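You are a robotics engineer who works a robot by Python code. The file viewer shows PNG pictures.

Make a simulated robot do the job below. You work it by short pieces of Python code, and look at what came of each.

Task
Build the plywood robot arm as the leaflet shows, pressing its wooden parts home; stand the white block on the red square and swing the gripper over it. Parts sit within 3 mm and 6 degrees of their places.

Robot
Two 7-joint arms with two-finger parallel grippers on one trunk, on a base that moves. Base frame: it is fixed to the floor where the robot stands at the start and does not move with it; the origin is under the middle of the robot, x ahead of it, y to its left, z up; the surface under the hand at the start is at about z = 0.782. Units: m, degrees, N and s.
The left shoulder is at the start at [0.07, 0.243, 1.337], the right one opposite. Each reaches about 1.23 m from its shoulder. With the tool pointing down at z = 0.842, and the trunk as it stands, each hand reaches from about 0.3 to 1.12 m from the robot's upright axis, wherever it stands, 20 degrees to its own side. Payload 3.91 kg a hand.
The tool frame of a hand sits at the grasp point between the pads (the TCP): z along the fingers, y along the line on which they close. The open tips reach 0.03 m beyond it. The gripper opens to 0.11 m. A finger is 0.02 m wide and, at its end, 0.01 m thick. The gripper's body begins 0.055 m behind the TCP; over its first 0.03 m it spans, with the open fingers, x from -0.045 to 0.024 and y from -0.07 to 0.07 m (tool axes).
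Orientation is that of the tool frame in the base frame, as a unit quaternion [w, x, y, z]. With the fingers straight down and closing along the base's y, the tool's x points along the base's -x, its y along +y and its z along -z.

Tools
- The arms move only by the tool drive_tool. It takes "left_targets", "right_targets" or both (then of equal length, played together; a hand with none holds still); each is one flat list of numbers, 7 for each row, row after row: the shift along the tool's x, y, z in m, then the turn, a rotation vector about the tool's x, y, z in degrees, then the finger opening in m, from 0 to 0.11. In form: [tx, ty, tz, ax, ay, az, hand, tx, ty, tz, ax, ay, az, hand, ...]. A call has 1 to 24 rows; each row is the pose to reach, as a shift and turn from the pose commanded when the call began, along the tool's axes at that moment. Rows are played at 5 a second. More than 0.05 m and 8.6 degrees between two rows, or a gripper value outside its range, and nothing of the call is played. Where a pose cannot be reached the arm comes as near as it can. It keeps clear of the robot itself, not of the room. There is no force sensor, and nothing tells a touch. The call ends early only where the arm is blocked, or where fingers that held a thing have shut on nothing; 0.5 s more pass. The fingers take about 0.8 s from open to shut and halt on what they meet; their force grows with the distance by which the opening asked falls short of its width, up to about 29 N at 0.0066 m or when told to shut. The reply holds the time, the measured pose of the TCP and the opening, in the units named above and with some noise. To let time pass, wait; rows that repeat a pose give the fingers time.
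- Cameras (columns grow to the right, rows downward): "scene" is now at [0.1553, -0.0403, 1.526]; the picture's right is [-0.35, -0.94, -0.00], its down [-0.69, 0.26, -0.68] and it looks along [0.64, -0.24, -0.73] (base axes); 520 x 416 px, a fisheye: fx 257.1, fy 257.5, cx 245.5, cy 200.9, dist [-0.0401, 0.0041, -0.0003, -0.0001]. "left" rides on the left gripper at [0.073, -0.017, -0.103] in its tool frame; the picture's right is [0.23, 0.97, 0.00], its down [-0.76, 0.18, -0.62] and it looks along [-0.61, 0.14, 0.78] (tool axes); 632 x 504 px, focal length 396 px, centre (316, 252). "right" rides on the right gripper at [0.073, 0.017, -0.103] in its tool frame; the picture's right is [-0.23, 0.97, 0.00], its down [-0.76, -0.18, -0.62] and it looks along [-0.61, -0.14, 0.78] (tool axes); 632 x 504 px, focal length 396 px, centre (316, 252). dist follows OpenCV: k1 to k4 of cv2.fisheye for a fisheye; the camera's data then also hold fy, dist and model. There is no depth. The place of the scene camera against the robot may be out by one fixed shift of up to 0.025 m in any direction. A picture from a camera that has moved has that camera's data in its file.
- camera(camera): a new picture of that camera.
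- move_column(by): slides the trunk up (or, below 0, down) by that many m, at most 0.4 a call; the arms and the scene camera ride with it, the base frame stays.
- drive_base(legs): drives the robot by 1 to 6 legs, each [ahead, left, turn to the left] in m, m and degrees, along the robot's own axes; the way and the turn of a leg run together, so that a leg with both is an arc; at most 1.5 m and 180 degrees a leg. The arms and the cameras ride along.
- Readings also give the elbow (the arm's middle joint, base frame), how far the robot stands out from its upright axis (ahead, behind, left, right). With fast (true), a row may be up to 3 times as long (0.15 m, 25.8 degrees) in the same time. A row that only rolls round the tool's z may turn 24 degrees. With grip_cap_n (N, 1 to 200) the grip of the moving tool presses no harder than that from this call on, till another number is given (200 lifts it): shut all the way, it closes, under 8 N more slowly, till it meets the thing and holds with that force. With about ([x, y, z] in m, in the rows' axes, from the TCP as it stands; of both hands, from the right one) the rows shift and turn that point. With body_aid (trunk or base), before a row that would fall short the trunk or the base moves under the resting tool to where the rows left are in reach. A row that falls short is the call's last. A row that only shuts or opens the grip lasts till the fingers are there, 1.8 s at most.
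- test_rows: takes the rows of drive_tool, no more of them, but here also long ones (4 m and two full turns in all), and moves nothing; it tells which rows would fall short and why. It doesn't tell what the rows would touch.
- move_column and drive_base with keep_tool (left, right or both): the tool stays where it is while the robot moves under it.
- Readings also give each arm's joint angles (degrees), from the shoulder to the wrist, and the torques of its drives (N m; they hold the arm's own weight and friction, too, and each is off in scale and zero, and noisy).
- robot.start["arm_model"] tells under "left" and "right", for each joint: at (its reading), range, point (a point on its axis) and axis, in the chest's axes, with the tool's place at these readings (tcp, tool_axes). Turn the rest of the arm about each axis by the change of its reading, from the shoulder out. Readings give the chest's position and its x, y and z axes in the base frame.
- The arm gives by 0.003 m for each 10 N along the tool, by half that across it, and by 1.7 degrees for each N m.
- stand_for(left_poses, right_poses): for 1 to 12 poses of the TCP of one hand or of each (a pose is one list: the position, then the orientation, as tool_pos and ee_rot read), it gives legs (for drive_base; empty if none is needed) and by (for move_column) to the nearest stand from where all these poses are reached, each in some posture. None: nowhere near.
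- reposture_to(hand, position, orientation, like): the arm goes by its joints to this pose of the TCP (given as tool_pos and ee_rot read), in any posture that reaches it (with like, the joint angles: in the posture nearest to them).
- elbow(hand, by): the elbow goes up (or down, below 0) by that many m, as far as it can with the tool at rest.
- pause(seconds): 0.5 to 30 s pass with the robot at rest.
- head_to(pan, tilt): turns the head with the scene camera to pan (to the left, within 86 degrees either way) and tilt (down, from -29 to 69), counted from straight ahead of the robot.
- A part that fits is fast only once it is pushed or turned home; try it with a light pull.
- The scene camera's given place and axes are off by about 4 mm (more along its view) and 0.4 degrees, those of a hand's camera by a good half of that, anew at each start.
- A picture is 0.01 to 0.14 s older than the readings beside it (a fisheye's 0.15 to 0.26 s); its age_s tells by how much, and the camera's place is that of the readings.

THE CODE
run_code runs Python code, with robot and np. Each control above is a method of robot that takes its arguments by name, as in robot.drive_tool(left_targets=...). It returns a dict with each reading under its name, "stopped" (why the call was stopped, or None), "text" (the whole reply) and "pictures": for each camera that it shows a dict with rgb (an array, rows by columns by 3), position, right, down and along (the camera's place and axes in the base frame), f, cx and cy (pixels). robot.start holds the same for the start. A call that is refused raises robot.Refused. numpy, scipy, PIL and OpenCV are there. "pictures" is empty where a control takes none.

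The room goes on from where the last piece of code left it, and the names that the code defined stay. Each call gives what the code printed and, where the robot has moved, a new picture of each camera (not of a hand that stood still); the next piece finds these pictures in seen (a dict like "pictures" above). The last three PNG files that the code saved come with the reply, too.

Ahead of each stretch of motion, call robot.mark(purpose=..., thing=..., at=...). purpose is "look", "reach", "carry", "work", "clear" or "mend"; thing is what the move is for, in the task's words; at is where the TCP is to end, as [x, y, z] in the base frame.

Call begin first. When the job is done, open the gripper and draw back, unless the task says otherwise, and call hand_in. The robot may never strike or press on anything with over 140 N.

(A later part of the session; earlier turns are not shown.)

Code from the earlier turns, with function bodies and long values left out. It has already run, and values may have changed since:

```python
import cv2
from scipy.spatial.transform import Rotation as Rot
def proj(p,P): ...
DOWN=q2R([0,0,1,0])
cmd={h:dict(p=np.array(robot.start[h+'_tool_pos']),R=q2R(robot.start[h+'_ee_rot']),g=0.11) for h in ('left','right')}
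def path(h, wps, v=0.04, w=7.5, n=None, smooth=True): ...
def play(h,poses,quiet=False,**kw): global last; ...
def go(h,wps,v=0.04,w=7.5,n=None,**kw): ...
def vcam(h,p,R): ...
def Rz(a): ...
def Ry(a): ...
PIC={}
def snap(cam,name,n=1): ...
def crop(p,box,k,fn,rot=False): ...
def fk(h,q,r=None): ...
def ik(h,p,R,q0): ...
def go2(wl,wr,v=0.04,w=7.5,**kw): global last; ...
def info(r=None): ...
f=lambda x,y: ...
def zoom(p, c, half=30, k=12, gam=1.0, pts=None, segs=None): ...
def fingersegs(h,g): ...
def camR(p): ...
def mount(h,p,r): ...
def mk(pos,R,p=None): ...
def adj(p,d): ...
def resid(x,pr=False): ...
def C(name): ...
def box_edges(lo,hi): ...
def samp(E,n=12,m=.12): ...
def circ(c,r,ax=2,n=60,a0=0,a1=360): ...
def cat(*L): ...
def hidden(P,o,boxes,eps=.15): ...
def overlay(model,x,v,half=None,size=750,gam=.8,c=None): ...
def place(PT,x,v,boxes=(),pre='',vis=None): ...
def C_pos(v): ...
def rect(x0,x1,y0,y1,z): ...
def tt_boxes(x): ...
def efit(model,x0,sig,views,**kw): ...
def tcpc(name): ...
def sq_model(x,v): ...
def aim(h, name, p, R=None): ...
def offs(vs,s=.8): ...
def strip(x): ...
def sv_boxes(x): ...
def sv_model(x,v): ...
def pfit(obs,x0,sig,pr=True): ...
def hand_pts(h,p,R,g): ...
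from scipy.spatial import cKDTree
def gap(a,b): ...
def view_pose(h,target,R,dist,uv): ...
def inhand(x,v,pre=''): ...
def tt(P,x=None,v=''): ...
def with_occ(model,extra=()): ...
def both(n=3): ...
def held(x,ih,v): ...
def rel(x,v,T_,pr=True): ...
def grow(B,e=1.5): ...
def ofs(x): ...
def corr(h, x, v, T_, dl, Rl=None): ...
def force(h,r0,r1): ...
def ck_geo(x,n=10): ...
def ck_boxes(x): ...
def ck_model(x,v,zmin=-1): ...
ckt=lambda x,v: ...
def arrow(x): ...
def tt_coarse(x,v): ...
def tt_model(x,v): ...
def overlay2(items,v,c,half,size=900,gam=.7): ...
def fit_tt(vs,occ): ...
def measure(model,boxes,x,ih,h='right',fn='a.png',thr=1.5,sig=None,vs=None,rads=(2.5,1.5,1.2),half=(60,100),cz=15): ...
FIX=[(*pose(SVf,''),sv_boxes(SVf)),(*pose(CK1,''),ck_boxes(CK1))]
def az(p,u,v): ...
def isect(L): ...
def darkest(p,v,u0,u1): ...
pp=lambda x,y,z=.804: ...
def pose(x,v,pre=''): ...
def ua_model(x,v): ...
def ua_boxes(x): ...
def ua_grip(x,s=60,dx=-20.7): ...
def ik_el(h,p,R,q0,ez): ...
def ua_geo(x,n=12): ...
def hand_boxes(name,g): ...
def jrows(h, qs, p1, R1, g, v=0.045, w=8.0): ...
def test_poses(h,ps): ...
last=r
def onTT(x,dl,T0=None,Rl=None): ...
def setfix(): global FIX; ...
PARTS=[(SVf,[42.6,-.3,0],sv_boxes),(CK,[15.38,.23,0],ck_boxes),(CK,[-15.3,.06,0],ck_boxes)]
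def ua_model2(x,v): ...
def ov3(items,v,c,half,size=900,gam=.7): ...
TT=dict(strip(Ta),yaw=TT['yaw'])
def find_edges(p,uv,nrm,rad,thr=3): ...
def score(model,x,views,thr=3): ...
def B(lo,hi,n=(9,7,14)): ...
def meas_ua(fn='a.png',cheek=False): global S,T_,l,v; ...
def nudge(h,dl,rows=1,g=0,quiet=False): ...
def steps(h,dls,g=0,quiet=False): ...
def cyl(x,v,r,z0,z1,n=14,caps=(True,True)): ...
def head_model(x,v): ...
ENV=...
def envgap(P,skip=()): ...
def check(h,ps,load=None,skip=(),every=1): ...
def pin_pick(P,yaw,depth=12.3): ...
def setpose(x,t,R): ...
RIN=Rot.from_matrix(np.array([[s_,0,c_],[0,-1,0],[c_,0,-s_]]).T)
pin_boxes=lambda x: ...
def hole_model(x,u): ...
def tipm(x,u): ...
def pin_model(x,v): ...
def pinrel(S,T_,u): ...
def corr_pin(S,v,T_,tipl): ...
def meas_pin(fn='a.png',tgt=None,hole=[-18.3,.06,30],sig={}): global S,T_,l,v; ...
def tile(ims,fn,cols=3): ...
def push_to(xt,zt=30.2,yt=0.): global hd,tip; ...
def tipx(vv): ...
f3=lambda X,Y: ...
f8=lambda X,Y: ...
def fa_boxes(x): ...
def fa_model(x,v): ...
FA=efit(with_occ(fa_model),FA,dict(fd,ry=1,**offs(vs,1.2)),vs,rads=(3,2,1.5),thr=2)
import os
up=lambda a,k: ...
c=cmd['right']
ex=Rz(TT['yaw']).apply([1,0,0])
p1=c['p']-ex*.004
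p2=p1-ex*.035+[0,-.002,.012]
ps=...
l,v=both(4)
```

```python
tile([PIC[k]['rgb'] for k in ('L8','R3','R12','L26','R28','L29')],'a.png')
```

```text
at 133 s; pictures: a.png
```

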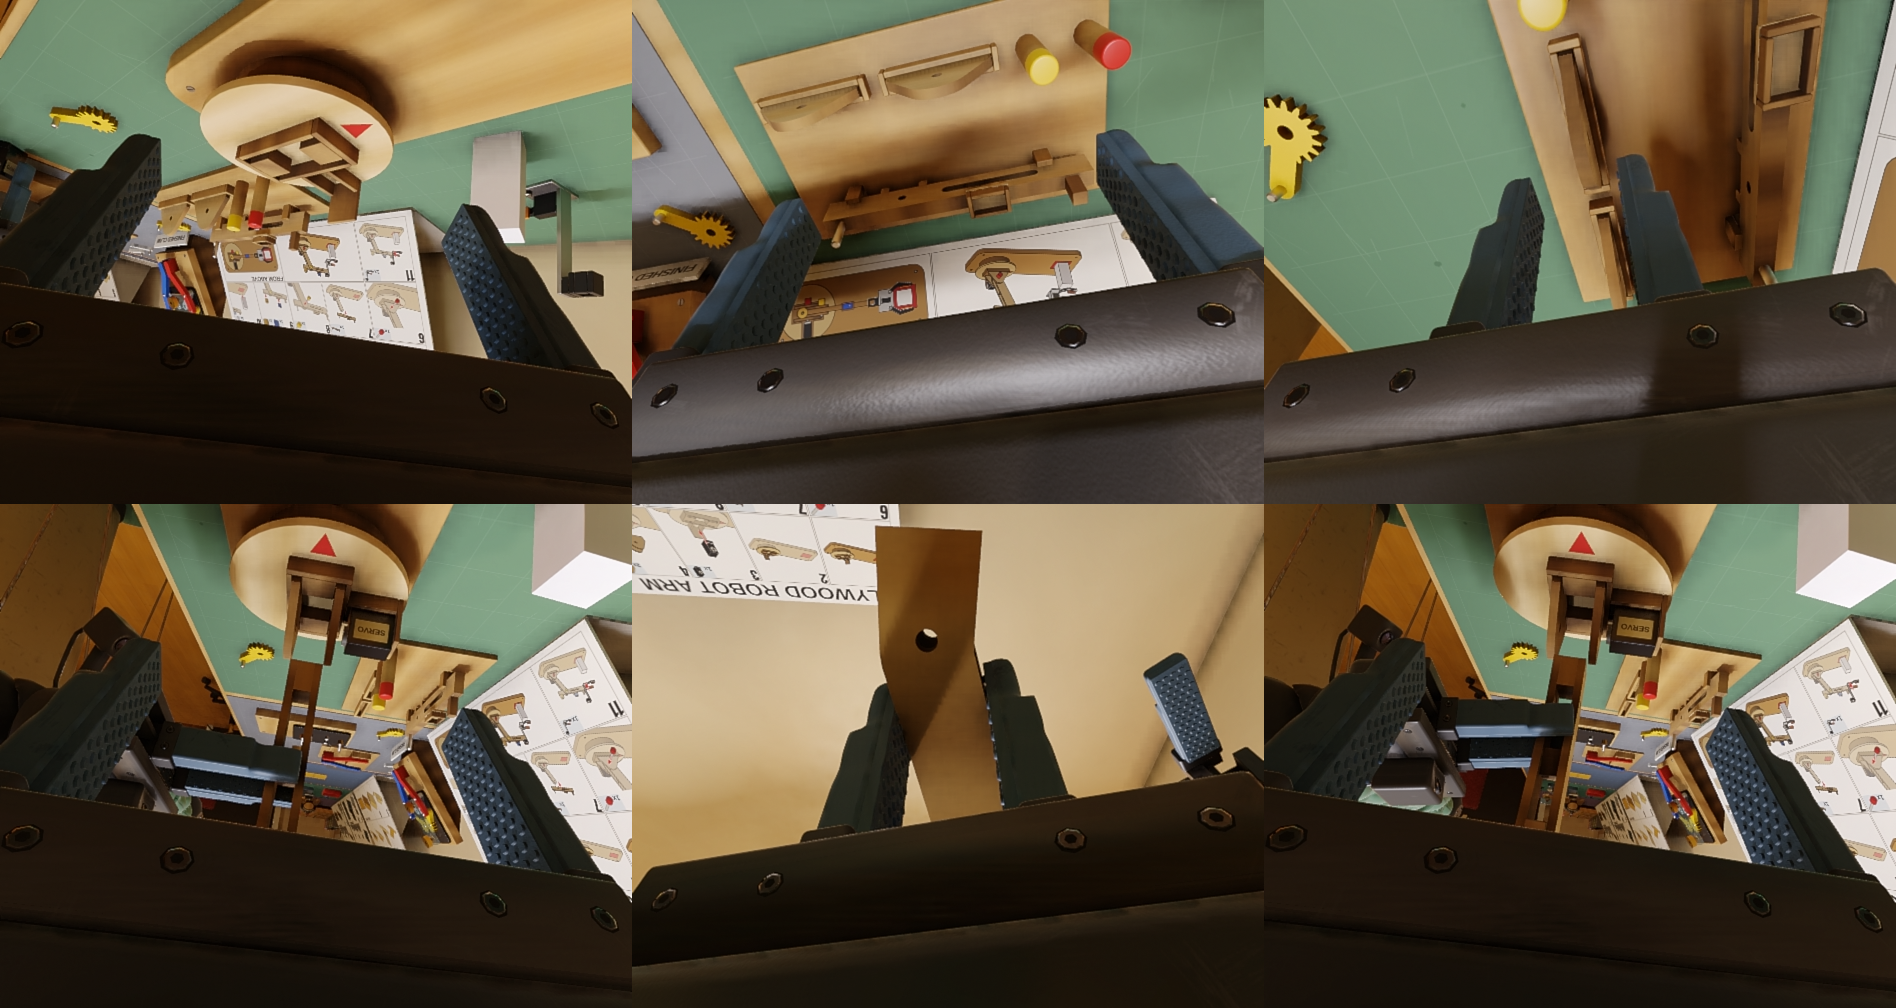

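```python
def fk_poly(x,n=16):
    a=np.radians(x['a']);ang=np.linspace(-a,np.pi-a,n);N_=np.stack([np.cos(ang),np.sin(ang)],1)
    return np.r_[N_,[[0,-1]]],np.r_[np.full(n,x['r']),150]
def hid_prism(P,o,N2,d,x0,x1,eps=.2):
    N3=np.r_[np.c_[np.zeros(len(N2)),N2],[[1,0,0],[-1,0,0]]];dd=np.r_[d,x1,-x0]-eps
    D=(o-P)@N3.T;E=dd-P@N3.T
    with np.errstate(all='ignore'): s=E/D
    a=np.where(D<0,s,-np.inf).max(1);b=np.where(D>0,s,np.inf).min(1);return (a<b)&(b>0)&(a<1)
def fork_hid(Pl,o,x,eps=.2):
    N2,d=fk_poly(x);return hid_prism(Pl,o,N2,d,-x['t'],-x['g'],eps)|hid_prism(Pl,o,N2,d,x['g'],x['t'],eps)|hidden(Pl,o,[([-x['t'],-x['sb'],x['s0']],[x['t'],x['sa'],x['s1']])],eps)
def fork_model(x,v,ln=100):
    a=np.radians(x['a']);u=np.array([np.sin(a),np.cos(a)]);nn=np.array([np.cos(a),-np.sin(a)]);r=x['r'];t,R=pose(x,v);o=R.inv().apply(C_pos(v)*1000-t);out=[];vis=[]
    for f,s in((-x['t'],-1),(-x['g'],1),(x['g'],-1),(x['t'],1)):
        F=lambda q:[f,q[0],q[1]]
        P,T=cat(samp([(F(r*nn-ln*u),F(r*nn)),(F(-r*nn),F(-r*nn-ln*u))],24,.02),circ([f,0,0],r,0,24,-x['a'],180-x['a']));D=o-P
        out.append((P,T));vis.append((s*D[:,0]>0)|(D[:,1]*T[:,2]-D[:,2]*T[:,1]>0))
        P,T=circ([f,0,0],x['rh'],0,16);D=o-P;out.append((P,T));vis.append(s*D[:,0]>.2*np.linalg.norm(D,axis=1))
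    P,T=samp(box_edges([-x['g'],-x['sb'],x['s0']],[x['g'],x['sa'],x['s1']])[:4],8,.15);out.append((P,T));vis.append(np.ones(len(P),bool))
    P,T=cat(*out);return place((P,T),x,v,vis=np.concatenate(vis)&~fork_hid(P,o,x))
def fork_occ(model,F):
    def m(x,v):
        P,T,V=model(x,v);t,R=pose(F,v);return P,T,V&~fork_hid(R.inv().apply(P-t),R.inv().apply(C_pos(v)*1000-t),dict(F,g=F['g']+1.5,s1=F['s1']-1.5,sa=F['sa']-1.5,sb=F['sb']-1.5),-.8)
    return m
T_=fit_tt(['L51'],FIX);TT['yaw']=T_['yaw'];setfix()
FK=onTT(dict(a=16.3,r=17.3,t=11.7,g=6.1,rh=3.4,sa=12,sb=12,s0=-27,s1=-13),[1.3,35,150]);FK['ry']=.5;FK.update(ofs(T_))
mf=with_occ(fork_model)
F1=efit(mf,FK,dict(x=2,z=1,ry=.5,yaw=.3,t=.3,g=.5,s1=1,s0=3),['L51'],rads=(3,2,1.5,1.2),thr=1.5);rel(F1,'L51',T_)
tile([ov3([(mf,F1)],'L51',(295,235),75,1200,.6)],'a.png')
```

```text
yaw=0.65(0.14) oxL51=-1.23(0.08) oyL51=-0.76(0.31) ozL51=-0.17(0.24)
{'L51': (263, 0.26)}
x=693.11(0.05) z=983.28(0.27) ry=-0.16(0.07) yaw=0.97(0.16) t=11.64(0.06) g=6.12(0.06) s1=-13.01(0.31) s0=-27.00(3.00)
{'L51': (216, 0.16)}
L51 rel mm [  0.02  35.01 149.75] rx ry yaw [-0.   -0.16  0.32]
at 133 s; pictures: a.png
```

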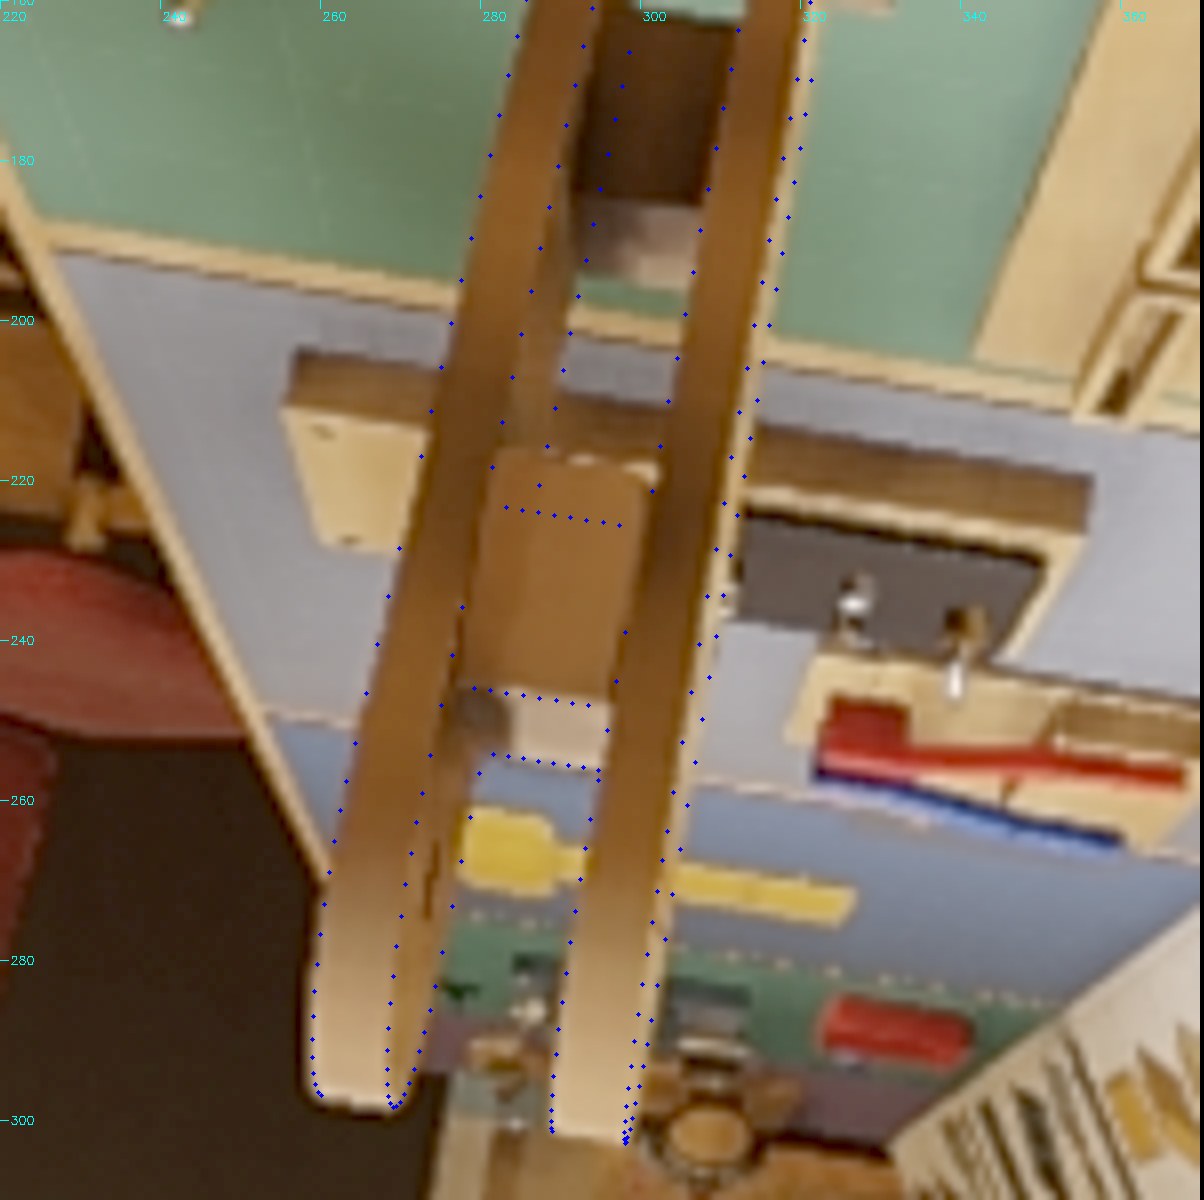

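```python
FK=strip(onTT(dict(F1,s0=-31.5),[0,35,149.8]))
def clear_env(*ks):
    for k in ks: ENV.pop(k,None)
Hh=tt([0,35,149.8]);Rt=Rz(TT['yaw'])
RF=Rz(90)*DOWN
pFin=(tt([0,35+33,149.8+18]),Rt*RF,.03)
pFup=(pFin[0]+[0,0,.05],Rt*RF,.012)
Rp=Rt*RIN;hbv=np.array([-1.2,.2,33.6])/1000
pP0=(tt([-11.7-36,35,149.8])-Rp.apply(hbv),Rp,.016);pP1=(tt([-11.7,35,149.8])-Rp.apply(hbv),Rp,.028)
FAf=onTT(FA,[0,35,149.8])
def boxpts(x,B,n=6):
    t,R=pose(x,'');return (R.apply(np.concatenate([samp(box_edges(*b),n,0)[0] for b in B]))+t)/1000
FP=np.r_[boxpts(FAf,fa_boxes(FAf),25),boxpts(FAf,fa_boxes(FAf),25)+[0,0,.05],boxpts(FAf,fa_boxes(FAf),25)+[0,0,.025]]
print('hole',Hh)
for az in (-50,-56,-62,-68):
  for pit in (55,65,75):
    for dist,uv in ((.22,(316,130)),(.25,(316,130))):
        R=Rz(az)*Ry(-pit)*DOWN;p=view_pose('left',Hh,R,dist,uv);g=.07
        q,e=ik('left',p,R,last['left_joint angles']);Hp=hand_pts('left',p,R,g)
        print(az,pit,dist,p.round(3),'cam',(vcam('left',p,R)['position']-Hh).round(3),'gaps',[gap((p,R,g),b) for b in(pFin,pFup,pP0,pP1)],'fa',round(cKDTree(FP).query(Hp)[0].min(),3),q.round(),round(e,1),fk('left',q)[2][3].round(2),'wrist',(p-R.apply([0,0,.19])).round(2))
```

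```text
hole [0.6931 0.0161 0.9833]
-50 55 0.22 [0.635 0.081 1.038] cam [-0.151  0.151  0.054] gaps [0.007, 0.006, 0.005, 0.002] fa 0.002 [ 29.  53. -43.  97. 104. -54. -65.] 0.0 [0.04 0.19 1.19] wrist [0.54 0.2  1.15]
-50 55 0.25 [0.615 0.101 1.045] cam [-0.171  0.172  0.061] gaps [0.02, 0.028, 0.006, 0.002] fa 0.018 [ 28.  55. -42.  98. 107. -55. -67.] 0.0 [0.02 0.2  1.21] wrist [0.51 0.22 1.15]
-50 65 0.22 [0.63  0.087 1.022] cam [-0.155  0.156  0.016] gaps [0.019, 0.027, 0.0, 0.001] fa 0.002 [ 22.  49. -36.  94. 114. -55. -76.] 0.0 [0.02 0.16 1.15] wrist [0.52 0.22 1.1 ]
-50 65 0.25 [0.609 0.108 1.024] cam [-0.176  0.177  0.018] gaps [0.038, 0.051, 0.002, 0.001] fa 0.021 [ 23.  53. -37.  94. 118. -55. -79.] 0.0 [0.01 0.18 1.18] wrist [0.5  0.24 1.1 ]
-50 75 0.22 [0.627 0.091 1.005] cam [-0.154  0.155 -0.022] gaps [0.028, 0.034, 0.002, 0.001] fa 0.001 [ 17.  45. -29.  89. 122. -59. -86.] 0.0 [0.02 0.13 1.11] wrist [0.51 0.23 1.05]
-50 75 0.25 [0.606 0.112 1.002] cam [-0.175  0.177 -0.025] gaps [0.049, 0.059, 0.005, 0.001] fa 0.025 [ 17.  47. -30.  89. 125. -59. -88.] 0.0 [0.01 0.14 1.13] wrist [0.49 0.25 1.05]
-56 55 0.22 [0.643 0.087 1.038] cam [-0.134  0.166  0.054] gaps [0.005, 0.005, 0.007, 0.001] fa 0.001 [ 30.  50. -41.  94. 106. -62. -70.] 0.0 [0.06 0.19 1.18] wrist [0.56 0.22 1.15]
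-56 55 0.25 [0.624 0.109 1.045] cam [-0.152  0.189  0.061] gaps [0.017, 0.029, 0.004, 0.002] fa 0.011 [ 29.  53. -41.  94. 109. -62. -72.] 0.0 [0.04 0.19 1.19] wrist [0.54 0.24 1.15]
-56 65 0.22 [0.638 0.093 1.022] cam [-0.137  0.171  0.016] gaps [0.02, 0.028, 0.004, 0.002] fa 0.002 [ 25.  48. -37.  90. 116. -62. -80.] 0.0 [0.05 0.17 1.15] wrist [0.54 0.24 1.1 ]
-56 65 0.25 [0.619 0.117 1.024] cam [-0.156  0.194  0.018] gaps [0.031, 0.052, 0.005, 0.002] fa 0.011 [ 25.  50. -36.  89. 118. -63. -82.] 0.0 [0.03 0.17 1.17] wrist [0.52 0.26 1.1 ]
-56 75 0.22 [0.635 0.098 1.005] cam [-0.137  0.171 -0.022] gaps [0.03, 0.035, 0.003, 0.004] fa 0.001 [ 21.  44. -31.  85. 123. -66. -88.] 0.0 [0.05 0.14 1.12] wrist [0.53 0.25 1.05]
-56 75 0.25 [0.616 0.121 1.002] cam [-0.156  0.194 -0.025] gaps [0.051, 0.059, 0.008, 0.003] fa 0.015 [ 20.  45. -30.  84. 124. -68. -90.] 0.0 [0.04 0.14 1.12] wrist [0.51 0.27 1.05]
-62 55 0.22 [0.65  0.091 1.038] cam [-0.116  0.179  0.054] gaps [0.005, 0.004, 0.01, 0.004] fa 0.002 [ 33.  49. -43.  90. 108. -68. -75.] 0.0 [0.08 0.19 1.18] wrist [0.58 0.23 1.15]
-62 55 0.25 [0.634 0.116 1.045] cam [-0.132  0.204  0.061] gaps [0.01, 0.032, 0.015, 0.004] fa 0.001 [ 32.  51. -42.  90. 110. -69. -77.] 0.0 [0.07 0.19 1.19] wrist [0.56 0.25 1.15]
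-62 65 0.22 [0.646 0.099 1.022] cam [-0.119  0.185  0.016] gaps [0.016, 0.029, 0.008, 0.003] fa 0.001 [ 30.  47. -40.  86. 118. -68. -84.] 0.0 [0.07 0.17 1.16] wrist [0.57 0.25 1.1 ]
-62 65 0.25 [0.63  0.124 1.024] cam [-0.135  0.21   0.018] gaps [0.027, 0.054, 0.016, 0.004] fa 0.004 [ 28.  48. -37.  85. 118. -71. -85.] 0.0 [0.06 0.17 1.16] wrist [0.55 0.28 1.1 ]
-62 75 0.22 [0.644 0.103 1.005] cam [-0.118  0.184 -0.022] gaps [0.028, 0.036, 0.008, 0.005] fa 0.0 [ 25.  42. -33.  81. 124. -73. -91.] 0.0 [0.08 0.14 1.12] wrist [0.56 0.27 1.05]
-62 75 0.25 [0.628 0.128 1.002] cam [-0.135  0.209 -0.025] gaps [0.049, 0.061, 0.02, 0.004] fa 0.004 [ 25.  44. -33.  79. 126. -74. -93.] 0.0 [0.07 0.15 1.13] wrist [0.54 0.29 1.05]
-68 55 0.22 [0.658 0.095 1.038] cam [-0.097  0.19   0.054] gaps [0.003, 0.006, 0.017, 0.005] fa 0.001 [ 36.  47. -45.  86. 110. -73. -80.] 0.0 [0.1  0.19 1.19] wrist [0.6  0.24 1.15]
-68 55 0.25 [0.645 0.121 1.045] cam [-0.11   0.216  0.061] gaps [0.008, 0.035, 0.028, 0.006] fa 0.001 [ 36.  49. -43.  86. 111. -75. -82.] 0.0 [0.09 0.19 1.19] wrist [0.59 0.27 1.15]
-68 65 0.22 [0.655 0.103 1.022] cam [-0.099  0.196  0.016] gaps [0.017, 0.028, 0.016, 0.003] fa 0.001 [ 31.  44. -39.  81. 117. -76. -87.] 0.0 [0.1  0.16 1.15] wrist [0.59 0.26 1.1 ]
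-68 65 0.25 [0.642 0.13  1.024] cam [-0.112  0.223  0.018] gaps [0.028, 0.055, 0.027, 0.007] fa 0.0 [ 31.  45. -37.  80. 117. -78. -88.] 0.0 [0.09 0.17 1.16] wrist [0.58 0.29 1.1 ]
-68 75 0.22 [0.653 0.108 1.005] cam [-0.099  0.195 -0.022] gaps [0.024, 0.036, 0.016, 0.005] fa 0.001 [ 28.  40. -33.  76. 122. -81. -92.] 0.0 [0.11 0.13 1.12] wrist [0.58 0.28 1.05]
-68 75 0.25 [0.64  0.135 1.002] cam [-0.112  0.222 -0.025] gaps [0.047, 0.062, 0.033, 0.012] fa 0.003 [ 28.  41. -33.  74. 123. -83. -94.] 0.0 [0.1  0.14 1.13] wrist [0.57 0.3  1.05]
at 133 s; pictures: none, as the robot has not moved
```

```python
rng=np.random.default_rng(0)
pSv=(tt([0,35+65,149.8+55]),Rt*RF,.03);pWt=(tt([0,35-48,149.8+50]),Rt*RF,.045)
TR=cKDTree(np.concatenate([hand_pts('right',*b) for b in(pFin,pFup,pP0,pP1,pSv,pWt)]+[FP]))
def seen_by(h,p,R,g,P):
    c=vcam(h,p,R);uv=proj(c,P);g=g*1000;B=[([-47,-72,-135],[24,72,-55])]
    for lo,hi in [([-11,g/2,5],[11,g/2+12,30.5]),([-13,g/2,-60],[13,g/2+19,8])]: B+=[(lo,hi),([lo[0],-hi[1],lo[2]],[hi[0],-lo[1],hi[2]])]
    return ~hidden(R.inv().apply(P-p)*1000,R.inv().apply(c['position']-p)*1000,B)&(uv[:,0]>8)&(uv[:,0]<624)&(uv[:,1]>8)
need=np.array([tt([a,35+b,149.8+c]) for a,b,c in[(0,0,0),(-40,0,0),(0,-20,-22),(0,20,-22),(0,0,45),(0,-48,45),(0,-48,13),(0,65,20),(0,65,40)]])
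res=[]
for i in range(6000):
    az,pit,ro=rng.uniform(-85,-35),rng.uniform(45,85),rng.uniform(-50,50);dist=rng.uniform(.22,.27);uv=(rng.uniform(200,450),rng.uniform(50,200));g=rng.choice([.02,.05,.08,.11])
    R=Rz(az)*Ry(-pit)*DOWN*Rz(ro);p=view_pose('left',Hh,R,dist,uv);w_=p-R.apply([0,0,.19])
    if w_[1]>.285 or not seen_by('left',p,R,g,need).all(): continue
    res.append((TR.query(hand_pts('left',p,R,g))[0].min(),az,pit,ro,dist,uv,g,p,R))
res.sort(key=lambda a:-(a[0]-.3*a[4]))
for a in res[:14]:
    q,e=ik('left',a[7],a[8],last['left_joint angles']);print(round(a[0],3),np.round(a[1:5],2),np.round(a[5]),a[6],'cam',(vcam('left',a[7],a[8])['position']-Hh).round(3),q.round(),fk('left',q)[2][3].round(2))
```

```text
0.017 [-60.5   58.68  20.55   0.24] [239. 162.] 0.11 cam [-0.063  0.227  0.028] [  34.   44.  -40.   81.  110.  -71. -101.] [0.11 0.17 1.16]
0.026 [-37.84  80.7    0.79   0.27] [212.  66.] 0.05 cam [-0.178  0.199 -0.03 ] [ 12.  43. -19.  87. 125. -54. -88.] [-0.    0.11  1.1 ]
0.019 [-78.56  51.41  18.42   0.25] [266. 162.] 0.11 cam [-0.008  0.246  0.059] [  44.   41.  -47.   73.  107.  -87. -108.] [0.18 0.18 1.19]
0.018 [-35.94  82.67  13.74   0.26] [208.  74.] 0.02 cam [-0.164  0.196 -0.03 ] [  9.  39. -14.  89. 121. -54. -99.] [-0.    0.08  1.07]
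0.018 [-51.42  82.88 -42.29   0.26] [313.  72.] 0.02 cam [-0.196  0.166 -0.006] [ 15.  39. -18.  83. 124. -70. -48.] [0.03 0.1  1.08]
0.014 [-82.48  52.66  10.35   0.25] [315. 180.] 0.11 cam [-0.037  0.24   0.039] [  42.   42.  -48.   74.  109.  -88. -104.] [0.17 0.18 1.19]
0.019 [-44.27  79.07  34.83   0.26] [217.  70.] 0.02 cam [-0.126  0.229  0.012] [  16.   44.  -22.   88.  124.  -59. -119.] [0.02 0.13 1.11]
0.005 [-55.58  78.32  -6.05   0.22] [236. 103.] 0.11 cam [-0.109  0.189 -0.033] [ 24.  39. -29.  77. 123. -71. -85.] [0.09 0.12 1.1 ]
0.012 [-73.5   57.69  19.37   0.25] [287. 148.] 0.08 cam [-0.042  0.239  0.039] [  38.   43.  -43.   76.  112.  -83. -108.] [0.15 0.17 1.18]
0.013 [-47.43  73.44 -30.85   0.25] [234.  88.] 0.05 cam [-0.178  0.174 -0.011] [ 18.  44. -26.  84. 120. -61. -55.] [0.03 0.13 1.11]
0.016 [-47.51  69.83  -3.01   0.26] [239. 100.] 0.02 cam [-0.156  0.204  0.003] [ 22.  48. -31.  87. 120. -59. -79.] [0.03 0.16 1.14]
0.004 [-54.73  79.74   7.82   0.22] [319.  71.] 0.02 cam [-0.133  0.176 -0.014] [ 19.  43. -28.  86. 127. -66. -97.] [0.04 0.13 1.11]
0.004 [-76.4   61.97 -25.21   0.22] [267. 150.] 0.11 cam [-0.085  0.204  0.018] [ 37.  39. -41.  73. 113. -86. -67.] [0.16 0.15 1.15]
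0.005 [-70.28  68.59 -14.74   0.23] [270. 172.] 0.11 cam [-0.099  0.201 -0.022] [ 32.  39. -37.  73. 118. -82. -79.] [0.13 0.14 1.13]
at 133 s; pictures: none, as the robot has not moved
```

```python
def links(h,q):
    pts=fk(h,q)[2];return np.concatenate([np.linspace(pts[1],pts[3],12),np.linspace(pts[3],pts[5],14)])
def check2(wl,wr,v=.04,w=7.5,skip=(),loadR=None,loadL=None):
    n=max(len(path('left',wl,v,w)),len(path('right',wr,v,w)));PL,PR=path('left',wl,v,w,n),path('right',wr,v,w,n)
    ql,qr=last['left_joint angles'],last['right_joint angles']
    for i,(a,b) in enumerate(zip(PL,PR)):
        ql,el=ik('left',a[0],a[1],ql);qr,er=ik('right',b[0],b[1],qr);A,B=hand_pts('left',*a),hand_pts('right',*b);La,Lb=links('left',ql),links('right',qr);s=''
        for ld,c_,o_ in((loadR,b,A),(loadL,a,B)):
            if ld is not None: W=c_[1].apply(ld)+c_[0];s+=f' load{envgap(W,skip)} o{cKDTree(o_).query(W)[0].min()*1000:.0f}'
        print(i,'L',envgap(A,skip),'R',envgap(B,skip),'hands',int(gap(a,b)*1000),'links',int(1000*min(cKDTree(La).query(Lb)[0].min()-.1,cKDTree(La).query(B)[0].min()-.05,cKDTree(Lb).query(A)[0].min()-.05)),'elb',fk('left',ql)[2][3].round(2),fk('right',qr)[2][3].round(2),round(el+er,1),s)
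    print(ql.round(),qr.round());return PL,PR
RS=Rz(-18)*Ry(-64)*DOWN;pS=view_pose('left',Hh,RS,.225,(290,140));print(pS,(vcam('left',pS,RS)['position']-Hh).round(3),[gap((pS,RS,.11),b) for b in(pFin,pFup)],seen_by('left',pS,RS,.11,need))
tF,RFa=pose(strip(FA),'');pkF=(tF+RFa.apply([0,32.5,18]))/1000;RkF=Rz(FA['yaw'])*RF
wl=[((.665,.135,1.01),Rz(-75)*Ry(-47)*DOWN,None),((.615,.09,1.025),Rz(-42)*Ry(-57)*DOWN,None),(pS,RS,None)]
c=cmd['right'];Rm=lambda s:c['R']*Rot.from_rotvec(s*(c['R'].inv()*RkF).as_rotvec())
wr=[((.62,-.11,.915),Rm(.25),.03),((.74,-.24,.925),Rm(.7),.034),(pkF+[0,0,.06],RkF,.034)]
PL,PR=check2(wl,wr);test_poses('left',PL);test_poses('right',PR)
```

```text
[0.6007 0.0564 1.0159] [-0.215  0.064  0.012] [0.029, 0.043] [ True  True  True  True  True  True  True  True  True]
0 L (41, 'wall') R (29, 'disc') hands 114 links 212 elb [0.23 0.17 1.21] [ 0.66 -0.43  1.18] 0.0 
1 L (40, 'wall') R (31, 'part2') hands 117 links 203 elb [0.2  0.18 1.2 ] [ 0.67 -0.46  1.18] 0.0 
2 L (32, 'wall') R (39, 'part2') hands 122 links 195 elb [0.18 0.18 1.2 ] [ 0.68 -0.49  1.17] 0.0 
3 L (27, 'wall') R (58, 'part2') hands 125 links 191 elb [0.15 0.19 1.2 ] [ 0.69 -0.52  1.16] 0.0 
4 L (27, 'wall') R (71, 'disc') hands 121 links 176 elb [0.13 0.19 1.19] [ 0.7  -0.55  1.16] 0.0 
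5 L (35, 'wall') R (65, 'part3') hands 120 links 164 elb [0.1  0.19 1.19] [ 0.7  -0.58  1.15] 0.0 
6 L (45, 'wall') R (75, 'part3') hands 130 links 161 elb [0.08 0.19 1.19] [ 0.71 -0.61  1.15] 0.0 
7 L (57, 'wall') R (71, 'ypin') hands 150 links 165 elb [0.05 0.19 1.19] [ 0.71 -0.64  1.15] 0.0 
8 L (72, 'wall') R (59, 'ypin') hands 173 links 178 elb [0.03 0.19 1.19] [ 0.71 -0.67  1.14] 0.0 
9 L (82, 'part3') R (53, 'ypin') hands 199 links 198 elb [0.01 0.19 1.19] [ 0.71 -0.7   1.14] 0.0 
10 L (81, 'part3') R (51, 'ypin') hands 214 links 219 elb [-0.01  0.19  1.19] [ 0.71 -0.72  1.14] 0.0 
11 L (78, 'part3') R (46, 'forearm') hands 228 links 242 elb [-0.02  0.18  1.19] [ 0.71 -0.73  1.14] 0.0 
12 L (75, 'part3') R (26, 'forearm') hands 246 links 271 elb [-0.04  0.18  1.19] [ 0.7  -0.74  1.14] 0.0 
13 L (72, 'part3') R (16, 'forearm') hands 268 links 304 elb [-0.05  0.17  1.18] [ 0.7  -0.75  1.14] 0.0 
14 L (71, 'part3') R (12, 'forearm') hands 281 links 321 elb [-0.06  0.16  1.17] [ 0.7  -0.75  1.14] 0.0 
[ 11.  55. -36. 111.  71. -23. -24.] [ 41.  30. -61.  86.  50. -86. -14.]
every row is in reach
every row is in reach
at 133 s; pictures: scene
```

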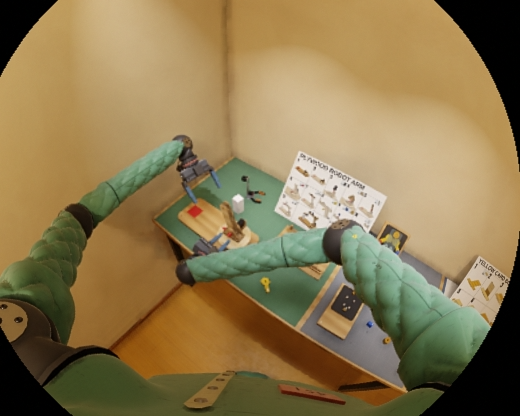

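```python
wl=[((.662,.118,1.015),Rz(-75)*Ry(-46)*DOWN,None),((.615,.082,1.025),Rz(-42)*Ry(-57)*DOWN,None),(pS,RS,None)]
robot.mark(purpose='reach',thing='forearm',at=[float(a) for a in pkF])
r=go2(wl,wr);info();l,v=both(4)
tile([PIC[l]['rgb'],PIC[v]['rgb']],'a.png')
```

```text
left t 137.4 pos [0.6    0.0541 1.0186] err mm [-0.7 -2.3  2.7] rot err [-0.18 -0.17  0.  ] grip 0.11 stop None
right t 137.4 pos [ 0.8598 -0.2818  0.8903] err mm [-2.  -1.  -0.7] rot err [-0.08 -0.08 -0.11] grip 0.0343 stop None
left [13.1, 57.3, -38.9, 111.5, 70.9, -19.8, -21.4] elbow [-0.0585, 0.1625, 1.1914]
right [40.2, 30.2, -59.9, 87.6, 48.5, -87.6, -13.9] elbow [0.6974, -0.7613, 1.1289]
views L52 R52 tcp by camera [0.6005 0.0553 1.0187] [ 0.8601 -0.283   0.8887]
at 137 s; pictures: scene, right, left, a.png
```

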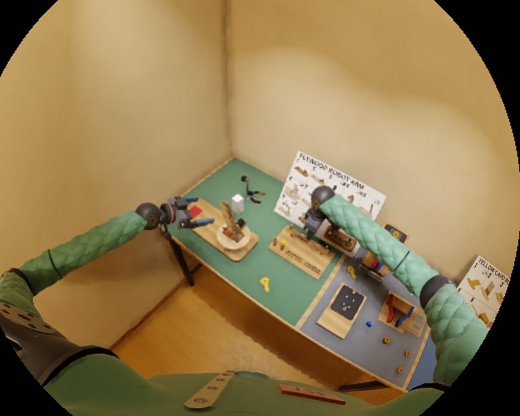

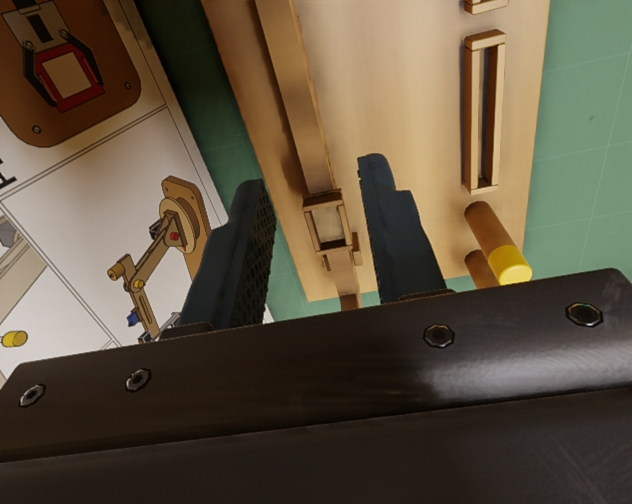

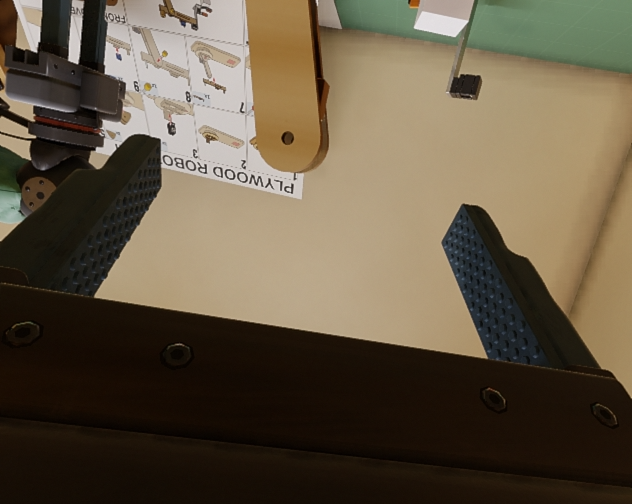

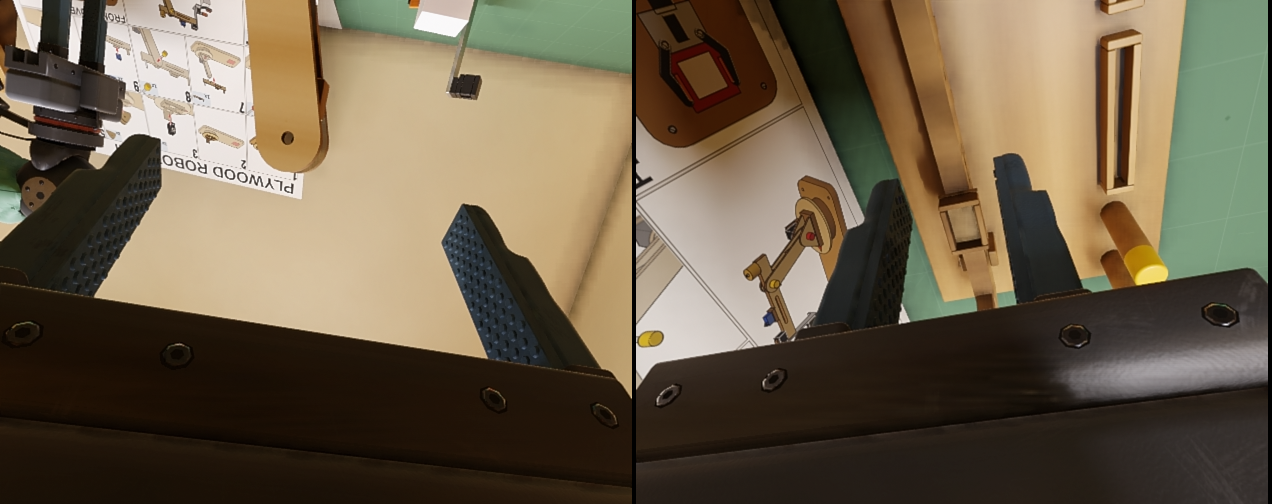

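```python
FA0=strip(FA);mfa=with_occ(fa_model)
A1=efit(mfa,FA0,dict(yaw=.7,ry=.7,**offs([v],1.5)),[v],rads=(5,3,1.5,1.5),thr=1.5);print(score(mfa,A1,[v]));print('in hand now',inhand(A1,v)[0])
F2=efit(mf,dict(FK,**ofs(F1)),dict(x=1,y=1,z=1,a=.5,r=.4,rh=.4,sa=1,s0=2,s1=1,yaw=.5,ry=.3,**offs([l],1.5)),['L51',l],rads=(4,2.5,1.5,1.2),thr=1.5);print(score(mf,F2,['L51',l]));rel(F2,'',strip(TT))
tile([ov3([(mfa,A1)],v,(320,160),150,900),ov3([(mf,F2)],l,(290,110),75,900)],'a.png')
```

```text
yaw=-1.13(0.06) ry=0.18(0.17) oxR52=-0.16(0.08) oyR52=-0.18(0.34) ozR52=-0.70(0.50)
{'R52': (218, 0.24)}
[0.81]
in hand now [30.3394 -1.4637 76.4969]
x=693.12(0.06) y=16.64(0.64) z=983.36(0.25) a=17.68(0.14) r=17.02(0.12) rh=3.36(0.11) sa=11.77(0.63) s0=-31.88(0.43) s1=-13.01(0.29) yaw=1.05(0.15) ry=-0.04(0.07) oxL52=1.16(1.17) oyL52=-0.48(0.64) ozL52=0.75(0.25)
{'L51': (223, 0.14), 'L52': (138, 0.14)}
[0.89, 0.79]
 rel mm [  0.04  35.55 149.83] rx ry yaw [ 0.   -0.04  0.4 ]
at 137 s; pictures: a.png
```

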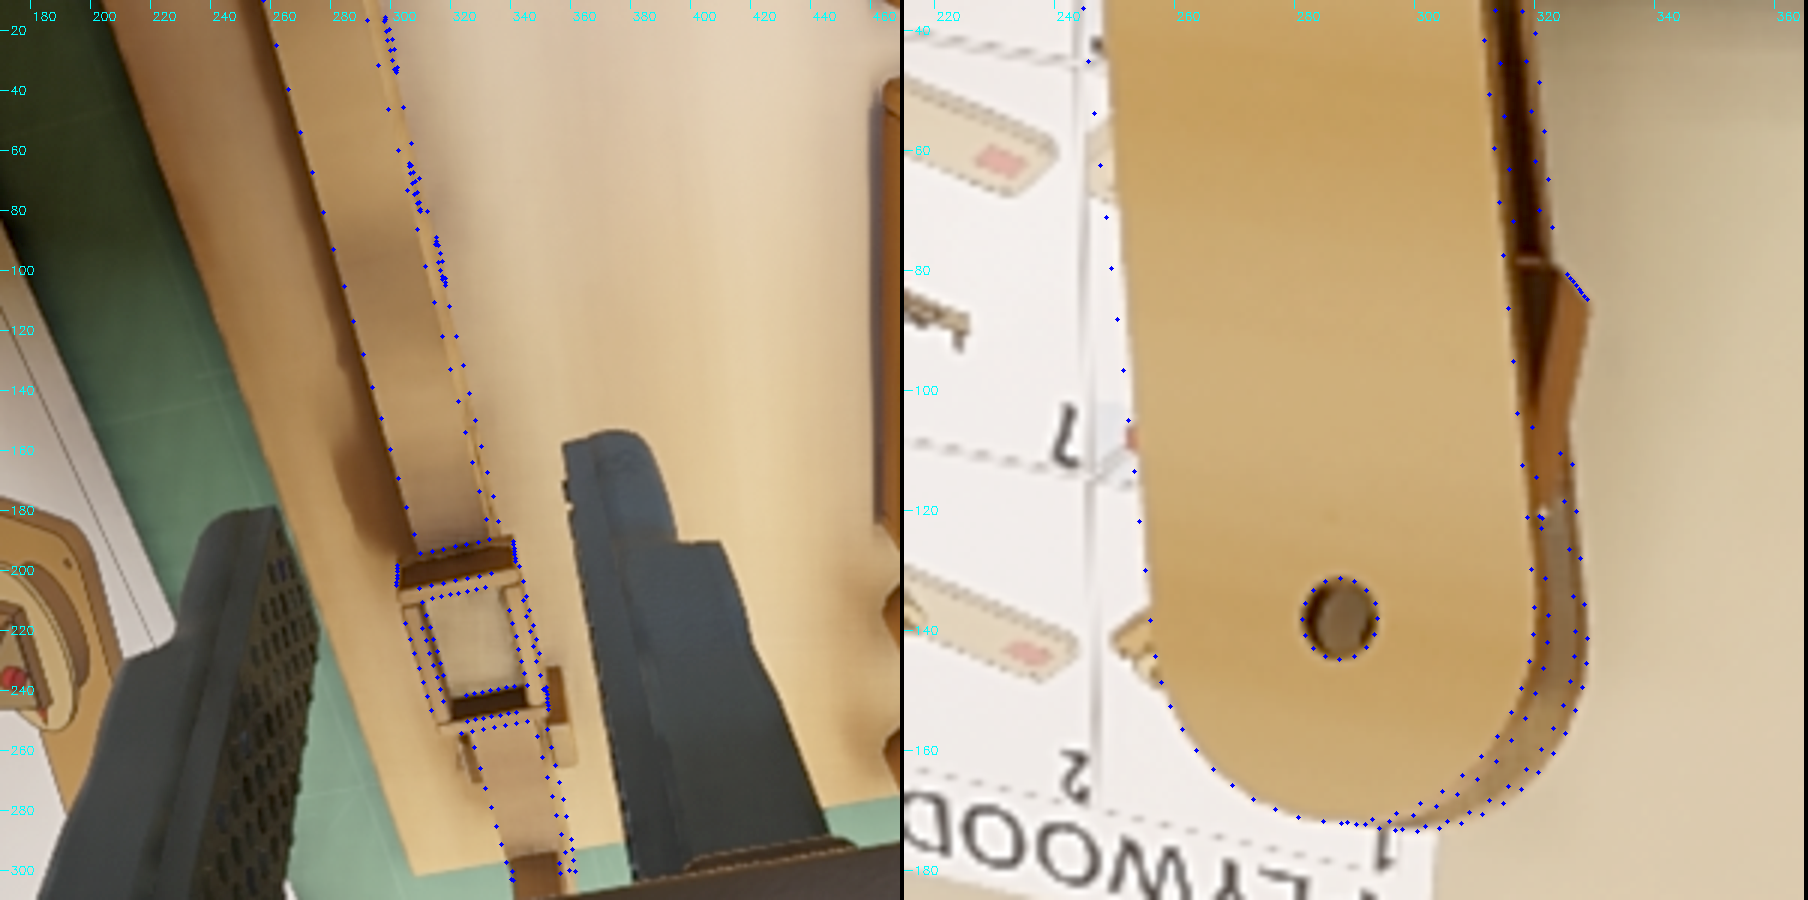

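```python
t,R=pose(A1,v);pk,Rk=aim('right',v,(t+R.apply([0,29.2,17.5]))/1000,Rz(A1['yaw'])*RF);print(pk,pkF)
robot.mark(purpose='reach',thing='forearm',at=[float(a) for a in pk])
r=go('right',[(pk,Rk,.028)],v=.025);r0=r
l,v=both(2);A2=efit(mfa,FA0,dict(yaw=.3,ry=.3,**offs([v],1.5)),[v],rads=(5,3,1.5,1.5),thr=1.5);print(score(mfa,A2,[v]));print('in hand now',inhand(A2,v)[0])
tile([ov3([(mfa,A2)],v,(320,160),150,900),PIC[l]['rgb']],'a.png')
```

```text
[ 0.8633 -0.2821  0.832 ] [ 0.8618 -0.2808  0.831 ]
right t 138.7 pos [ 0.8612 -0.2828  0.8328] err mm [-2.1 -0.7  0.8] rot err [ 0.09  0.23 -0.12] grip 0.0282 stop None
views L53 R53 tcp by camera [0.6016 0.0566 1.0185] [ 0.8604 -0.2827  0.8309]
yaw=-1.04(0.06) ry=0.07(0.13) oxR53=-0.13(0.07) oyR53=0.96(0.31) ozR53=0.45(0.34)
{'R53': (130, 0.21)}
[0.88]
in hand now [29.6843 -1.3097 17.4467]
at 139 s; pictures: scene, right, a.png
```

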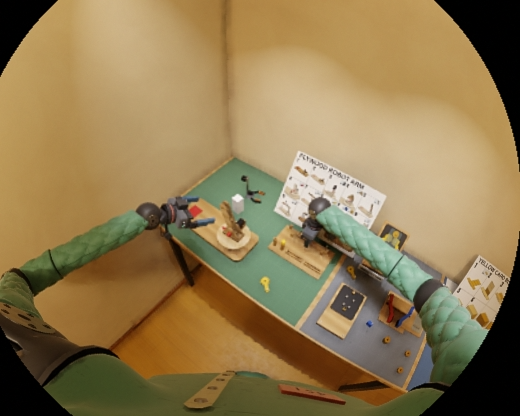

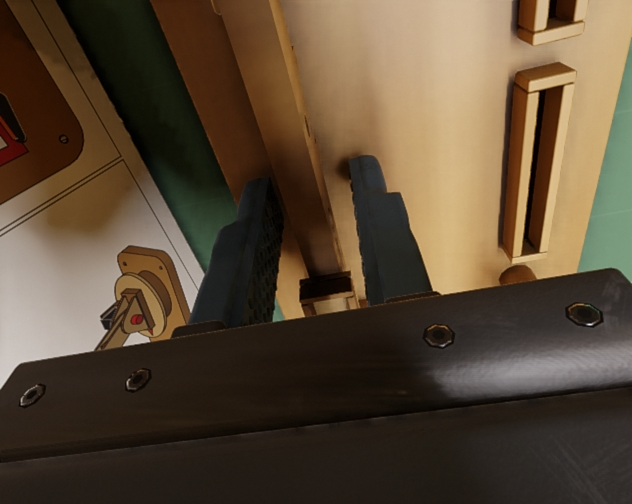

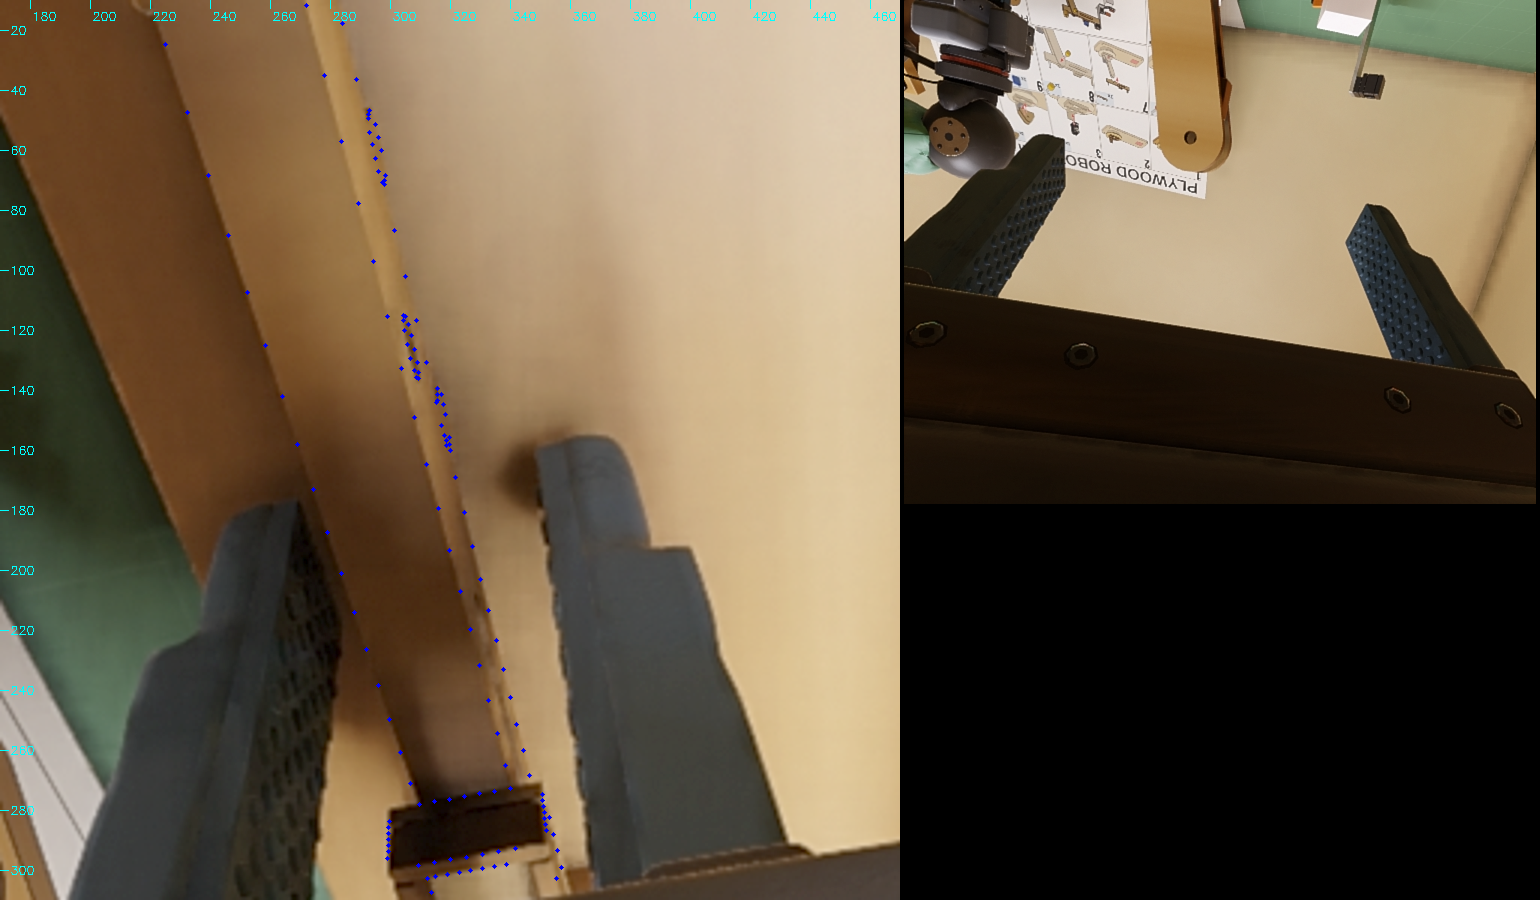

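```python
c=cmd['right'];pg=c['p']+[.001,0,0]
r=play('right',[(pg,c['R'],0)]);print(r['right_grip_width'])
FK=strip(F2);Rt=Rz(.8)
ihF=(np.array([29.6,0,17.4]),RF.inv())
tK=pose(FK,'')[0]/1000;Rh=Rt*RF;ph=tK+[0,0,.039]-Rh.apply(ihF[0])/1000+[.001,0,0]
loadF=(ihF[1].apply(np.concatenate([samp(box_edges(*b),15,0)[0] for b in fa_boxes(FA0)]))+ihF[0])/1000
w1=[(pg+[0,0,.035],c['R'],0)];w2=[(pg+[-.005,.01,.10],None,0),((.77,-.09,1.05),Rh,0),(ph+[.012,-.012,.016],Rh,0),(ph,Rh,0)]
if .008<r['right_grip_width']<.014:
    robot.mark(purpose='carry',thing='forearm',at=[float(a) for a in ph-[0,0,.039]])
    ps=[(pg+[0,0,z],c['R'],0) for z in(.005,.016)];sv=dict(cmd['right']);cmd['right']=dict(sv,p=ps[-1][0]);ps+=path('right',w1+w2,v=.04);cmd['right']=sv
    check('right',ps,loadF,skip=('forearm',))
    r=play('right',ps);clear_env('forearm');info();l,v=both(4);tile([PIC[l]['rgb'],PIC[v]['rgb']],'a.png')
```

```text
right t 139.5 pos [ 0.8633 -0.283   0.8316] err mm [-1.  -0.9 -0.4] rot err [ 0.01  0.15 -0.12] grip 0.0112 stop None
0.0112
16 rows: (25, 'table') o287 load(16, 'table') o338 | (36, 'table') o285 load(27, 'table') o334 | (55, 'table') o284 load(46, 'table') o326 | (81, 'ypin') o278 load(75, 'ypin') o309 | (88, 'ypin') o266 load(86, 'ypin') o290 | (85, 'ypin') o235 load(91, 'ypin') o260 | (97, 'ypin') o205 load(93, 'ypin') o232 | (113, 'ypin') o178 load(107, 'ypin') o206 | (132, 'part3') o155 load(96, 'part3') o183 | (122, 'part3') o138 load(75, 'part3') o165 | (101, 'part3') o129 load(64, 'part3') o142 | (68, 'part3') o116 load(51, 'part3') o111 | (38, 'part3') o103 load(39, 'part3') o84 | (31, 'part3') o80 load(26, 'part3') o63 | (29, 'part3') o55 load(20, 'part3') o47 | (17, 'part3') o39 load(8, 'part3') o36
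right t 143.2 pos [0.6943 0.0457 1.0398] err mm [ 0.6 -0.5  0. ] rot err [ 0.24 -0.08 -0.31] grip 0.0112 stop None
left [13.5, 57.4, -39.4, 111.8, 69.3, -19.8, -19.8] elbow [-0.0573, 0.1644, 1.1905]
right [53.1, -0.1, -64.9, 75.1, 46.9, -99.4, 0.3] elbow [0.6669, -0.4626, 1.1749]
views L54 R54 tcp by camera [0.6021 0.054  1.0191] [0.6923 0.0449 1.0384]
at 143 s; pictures: scene, right, a.png
```

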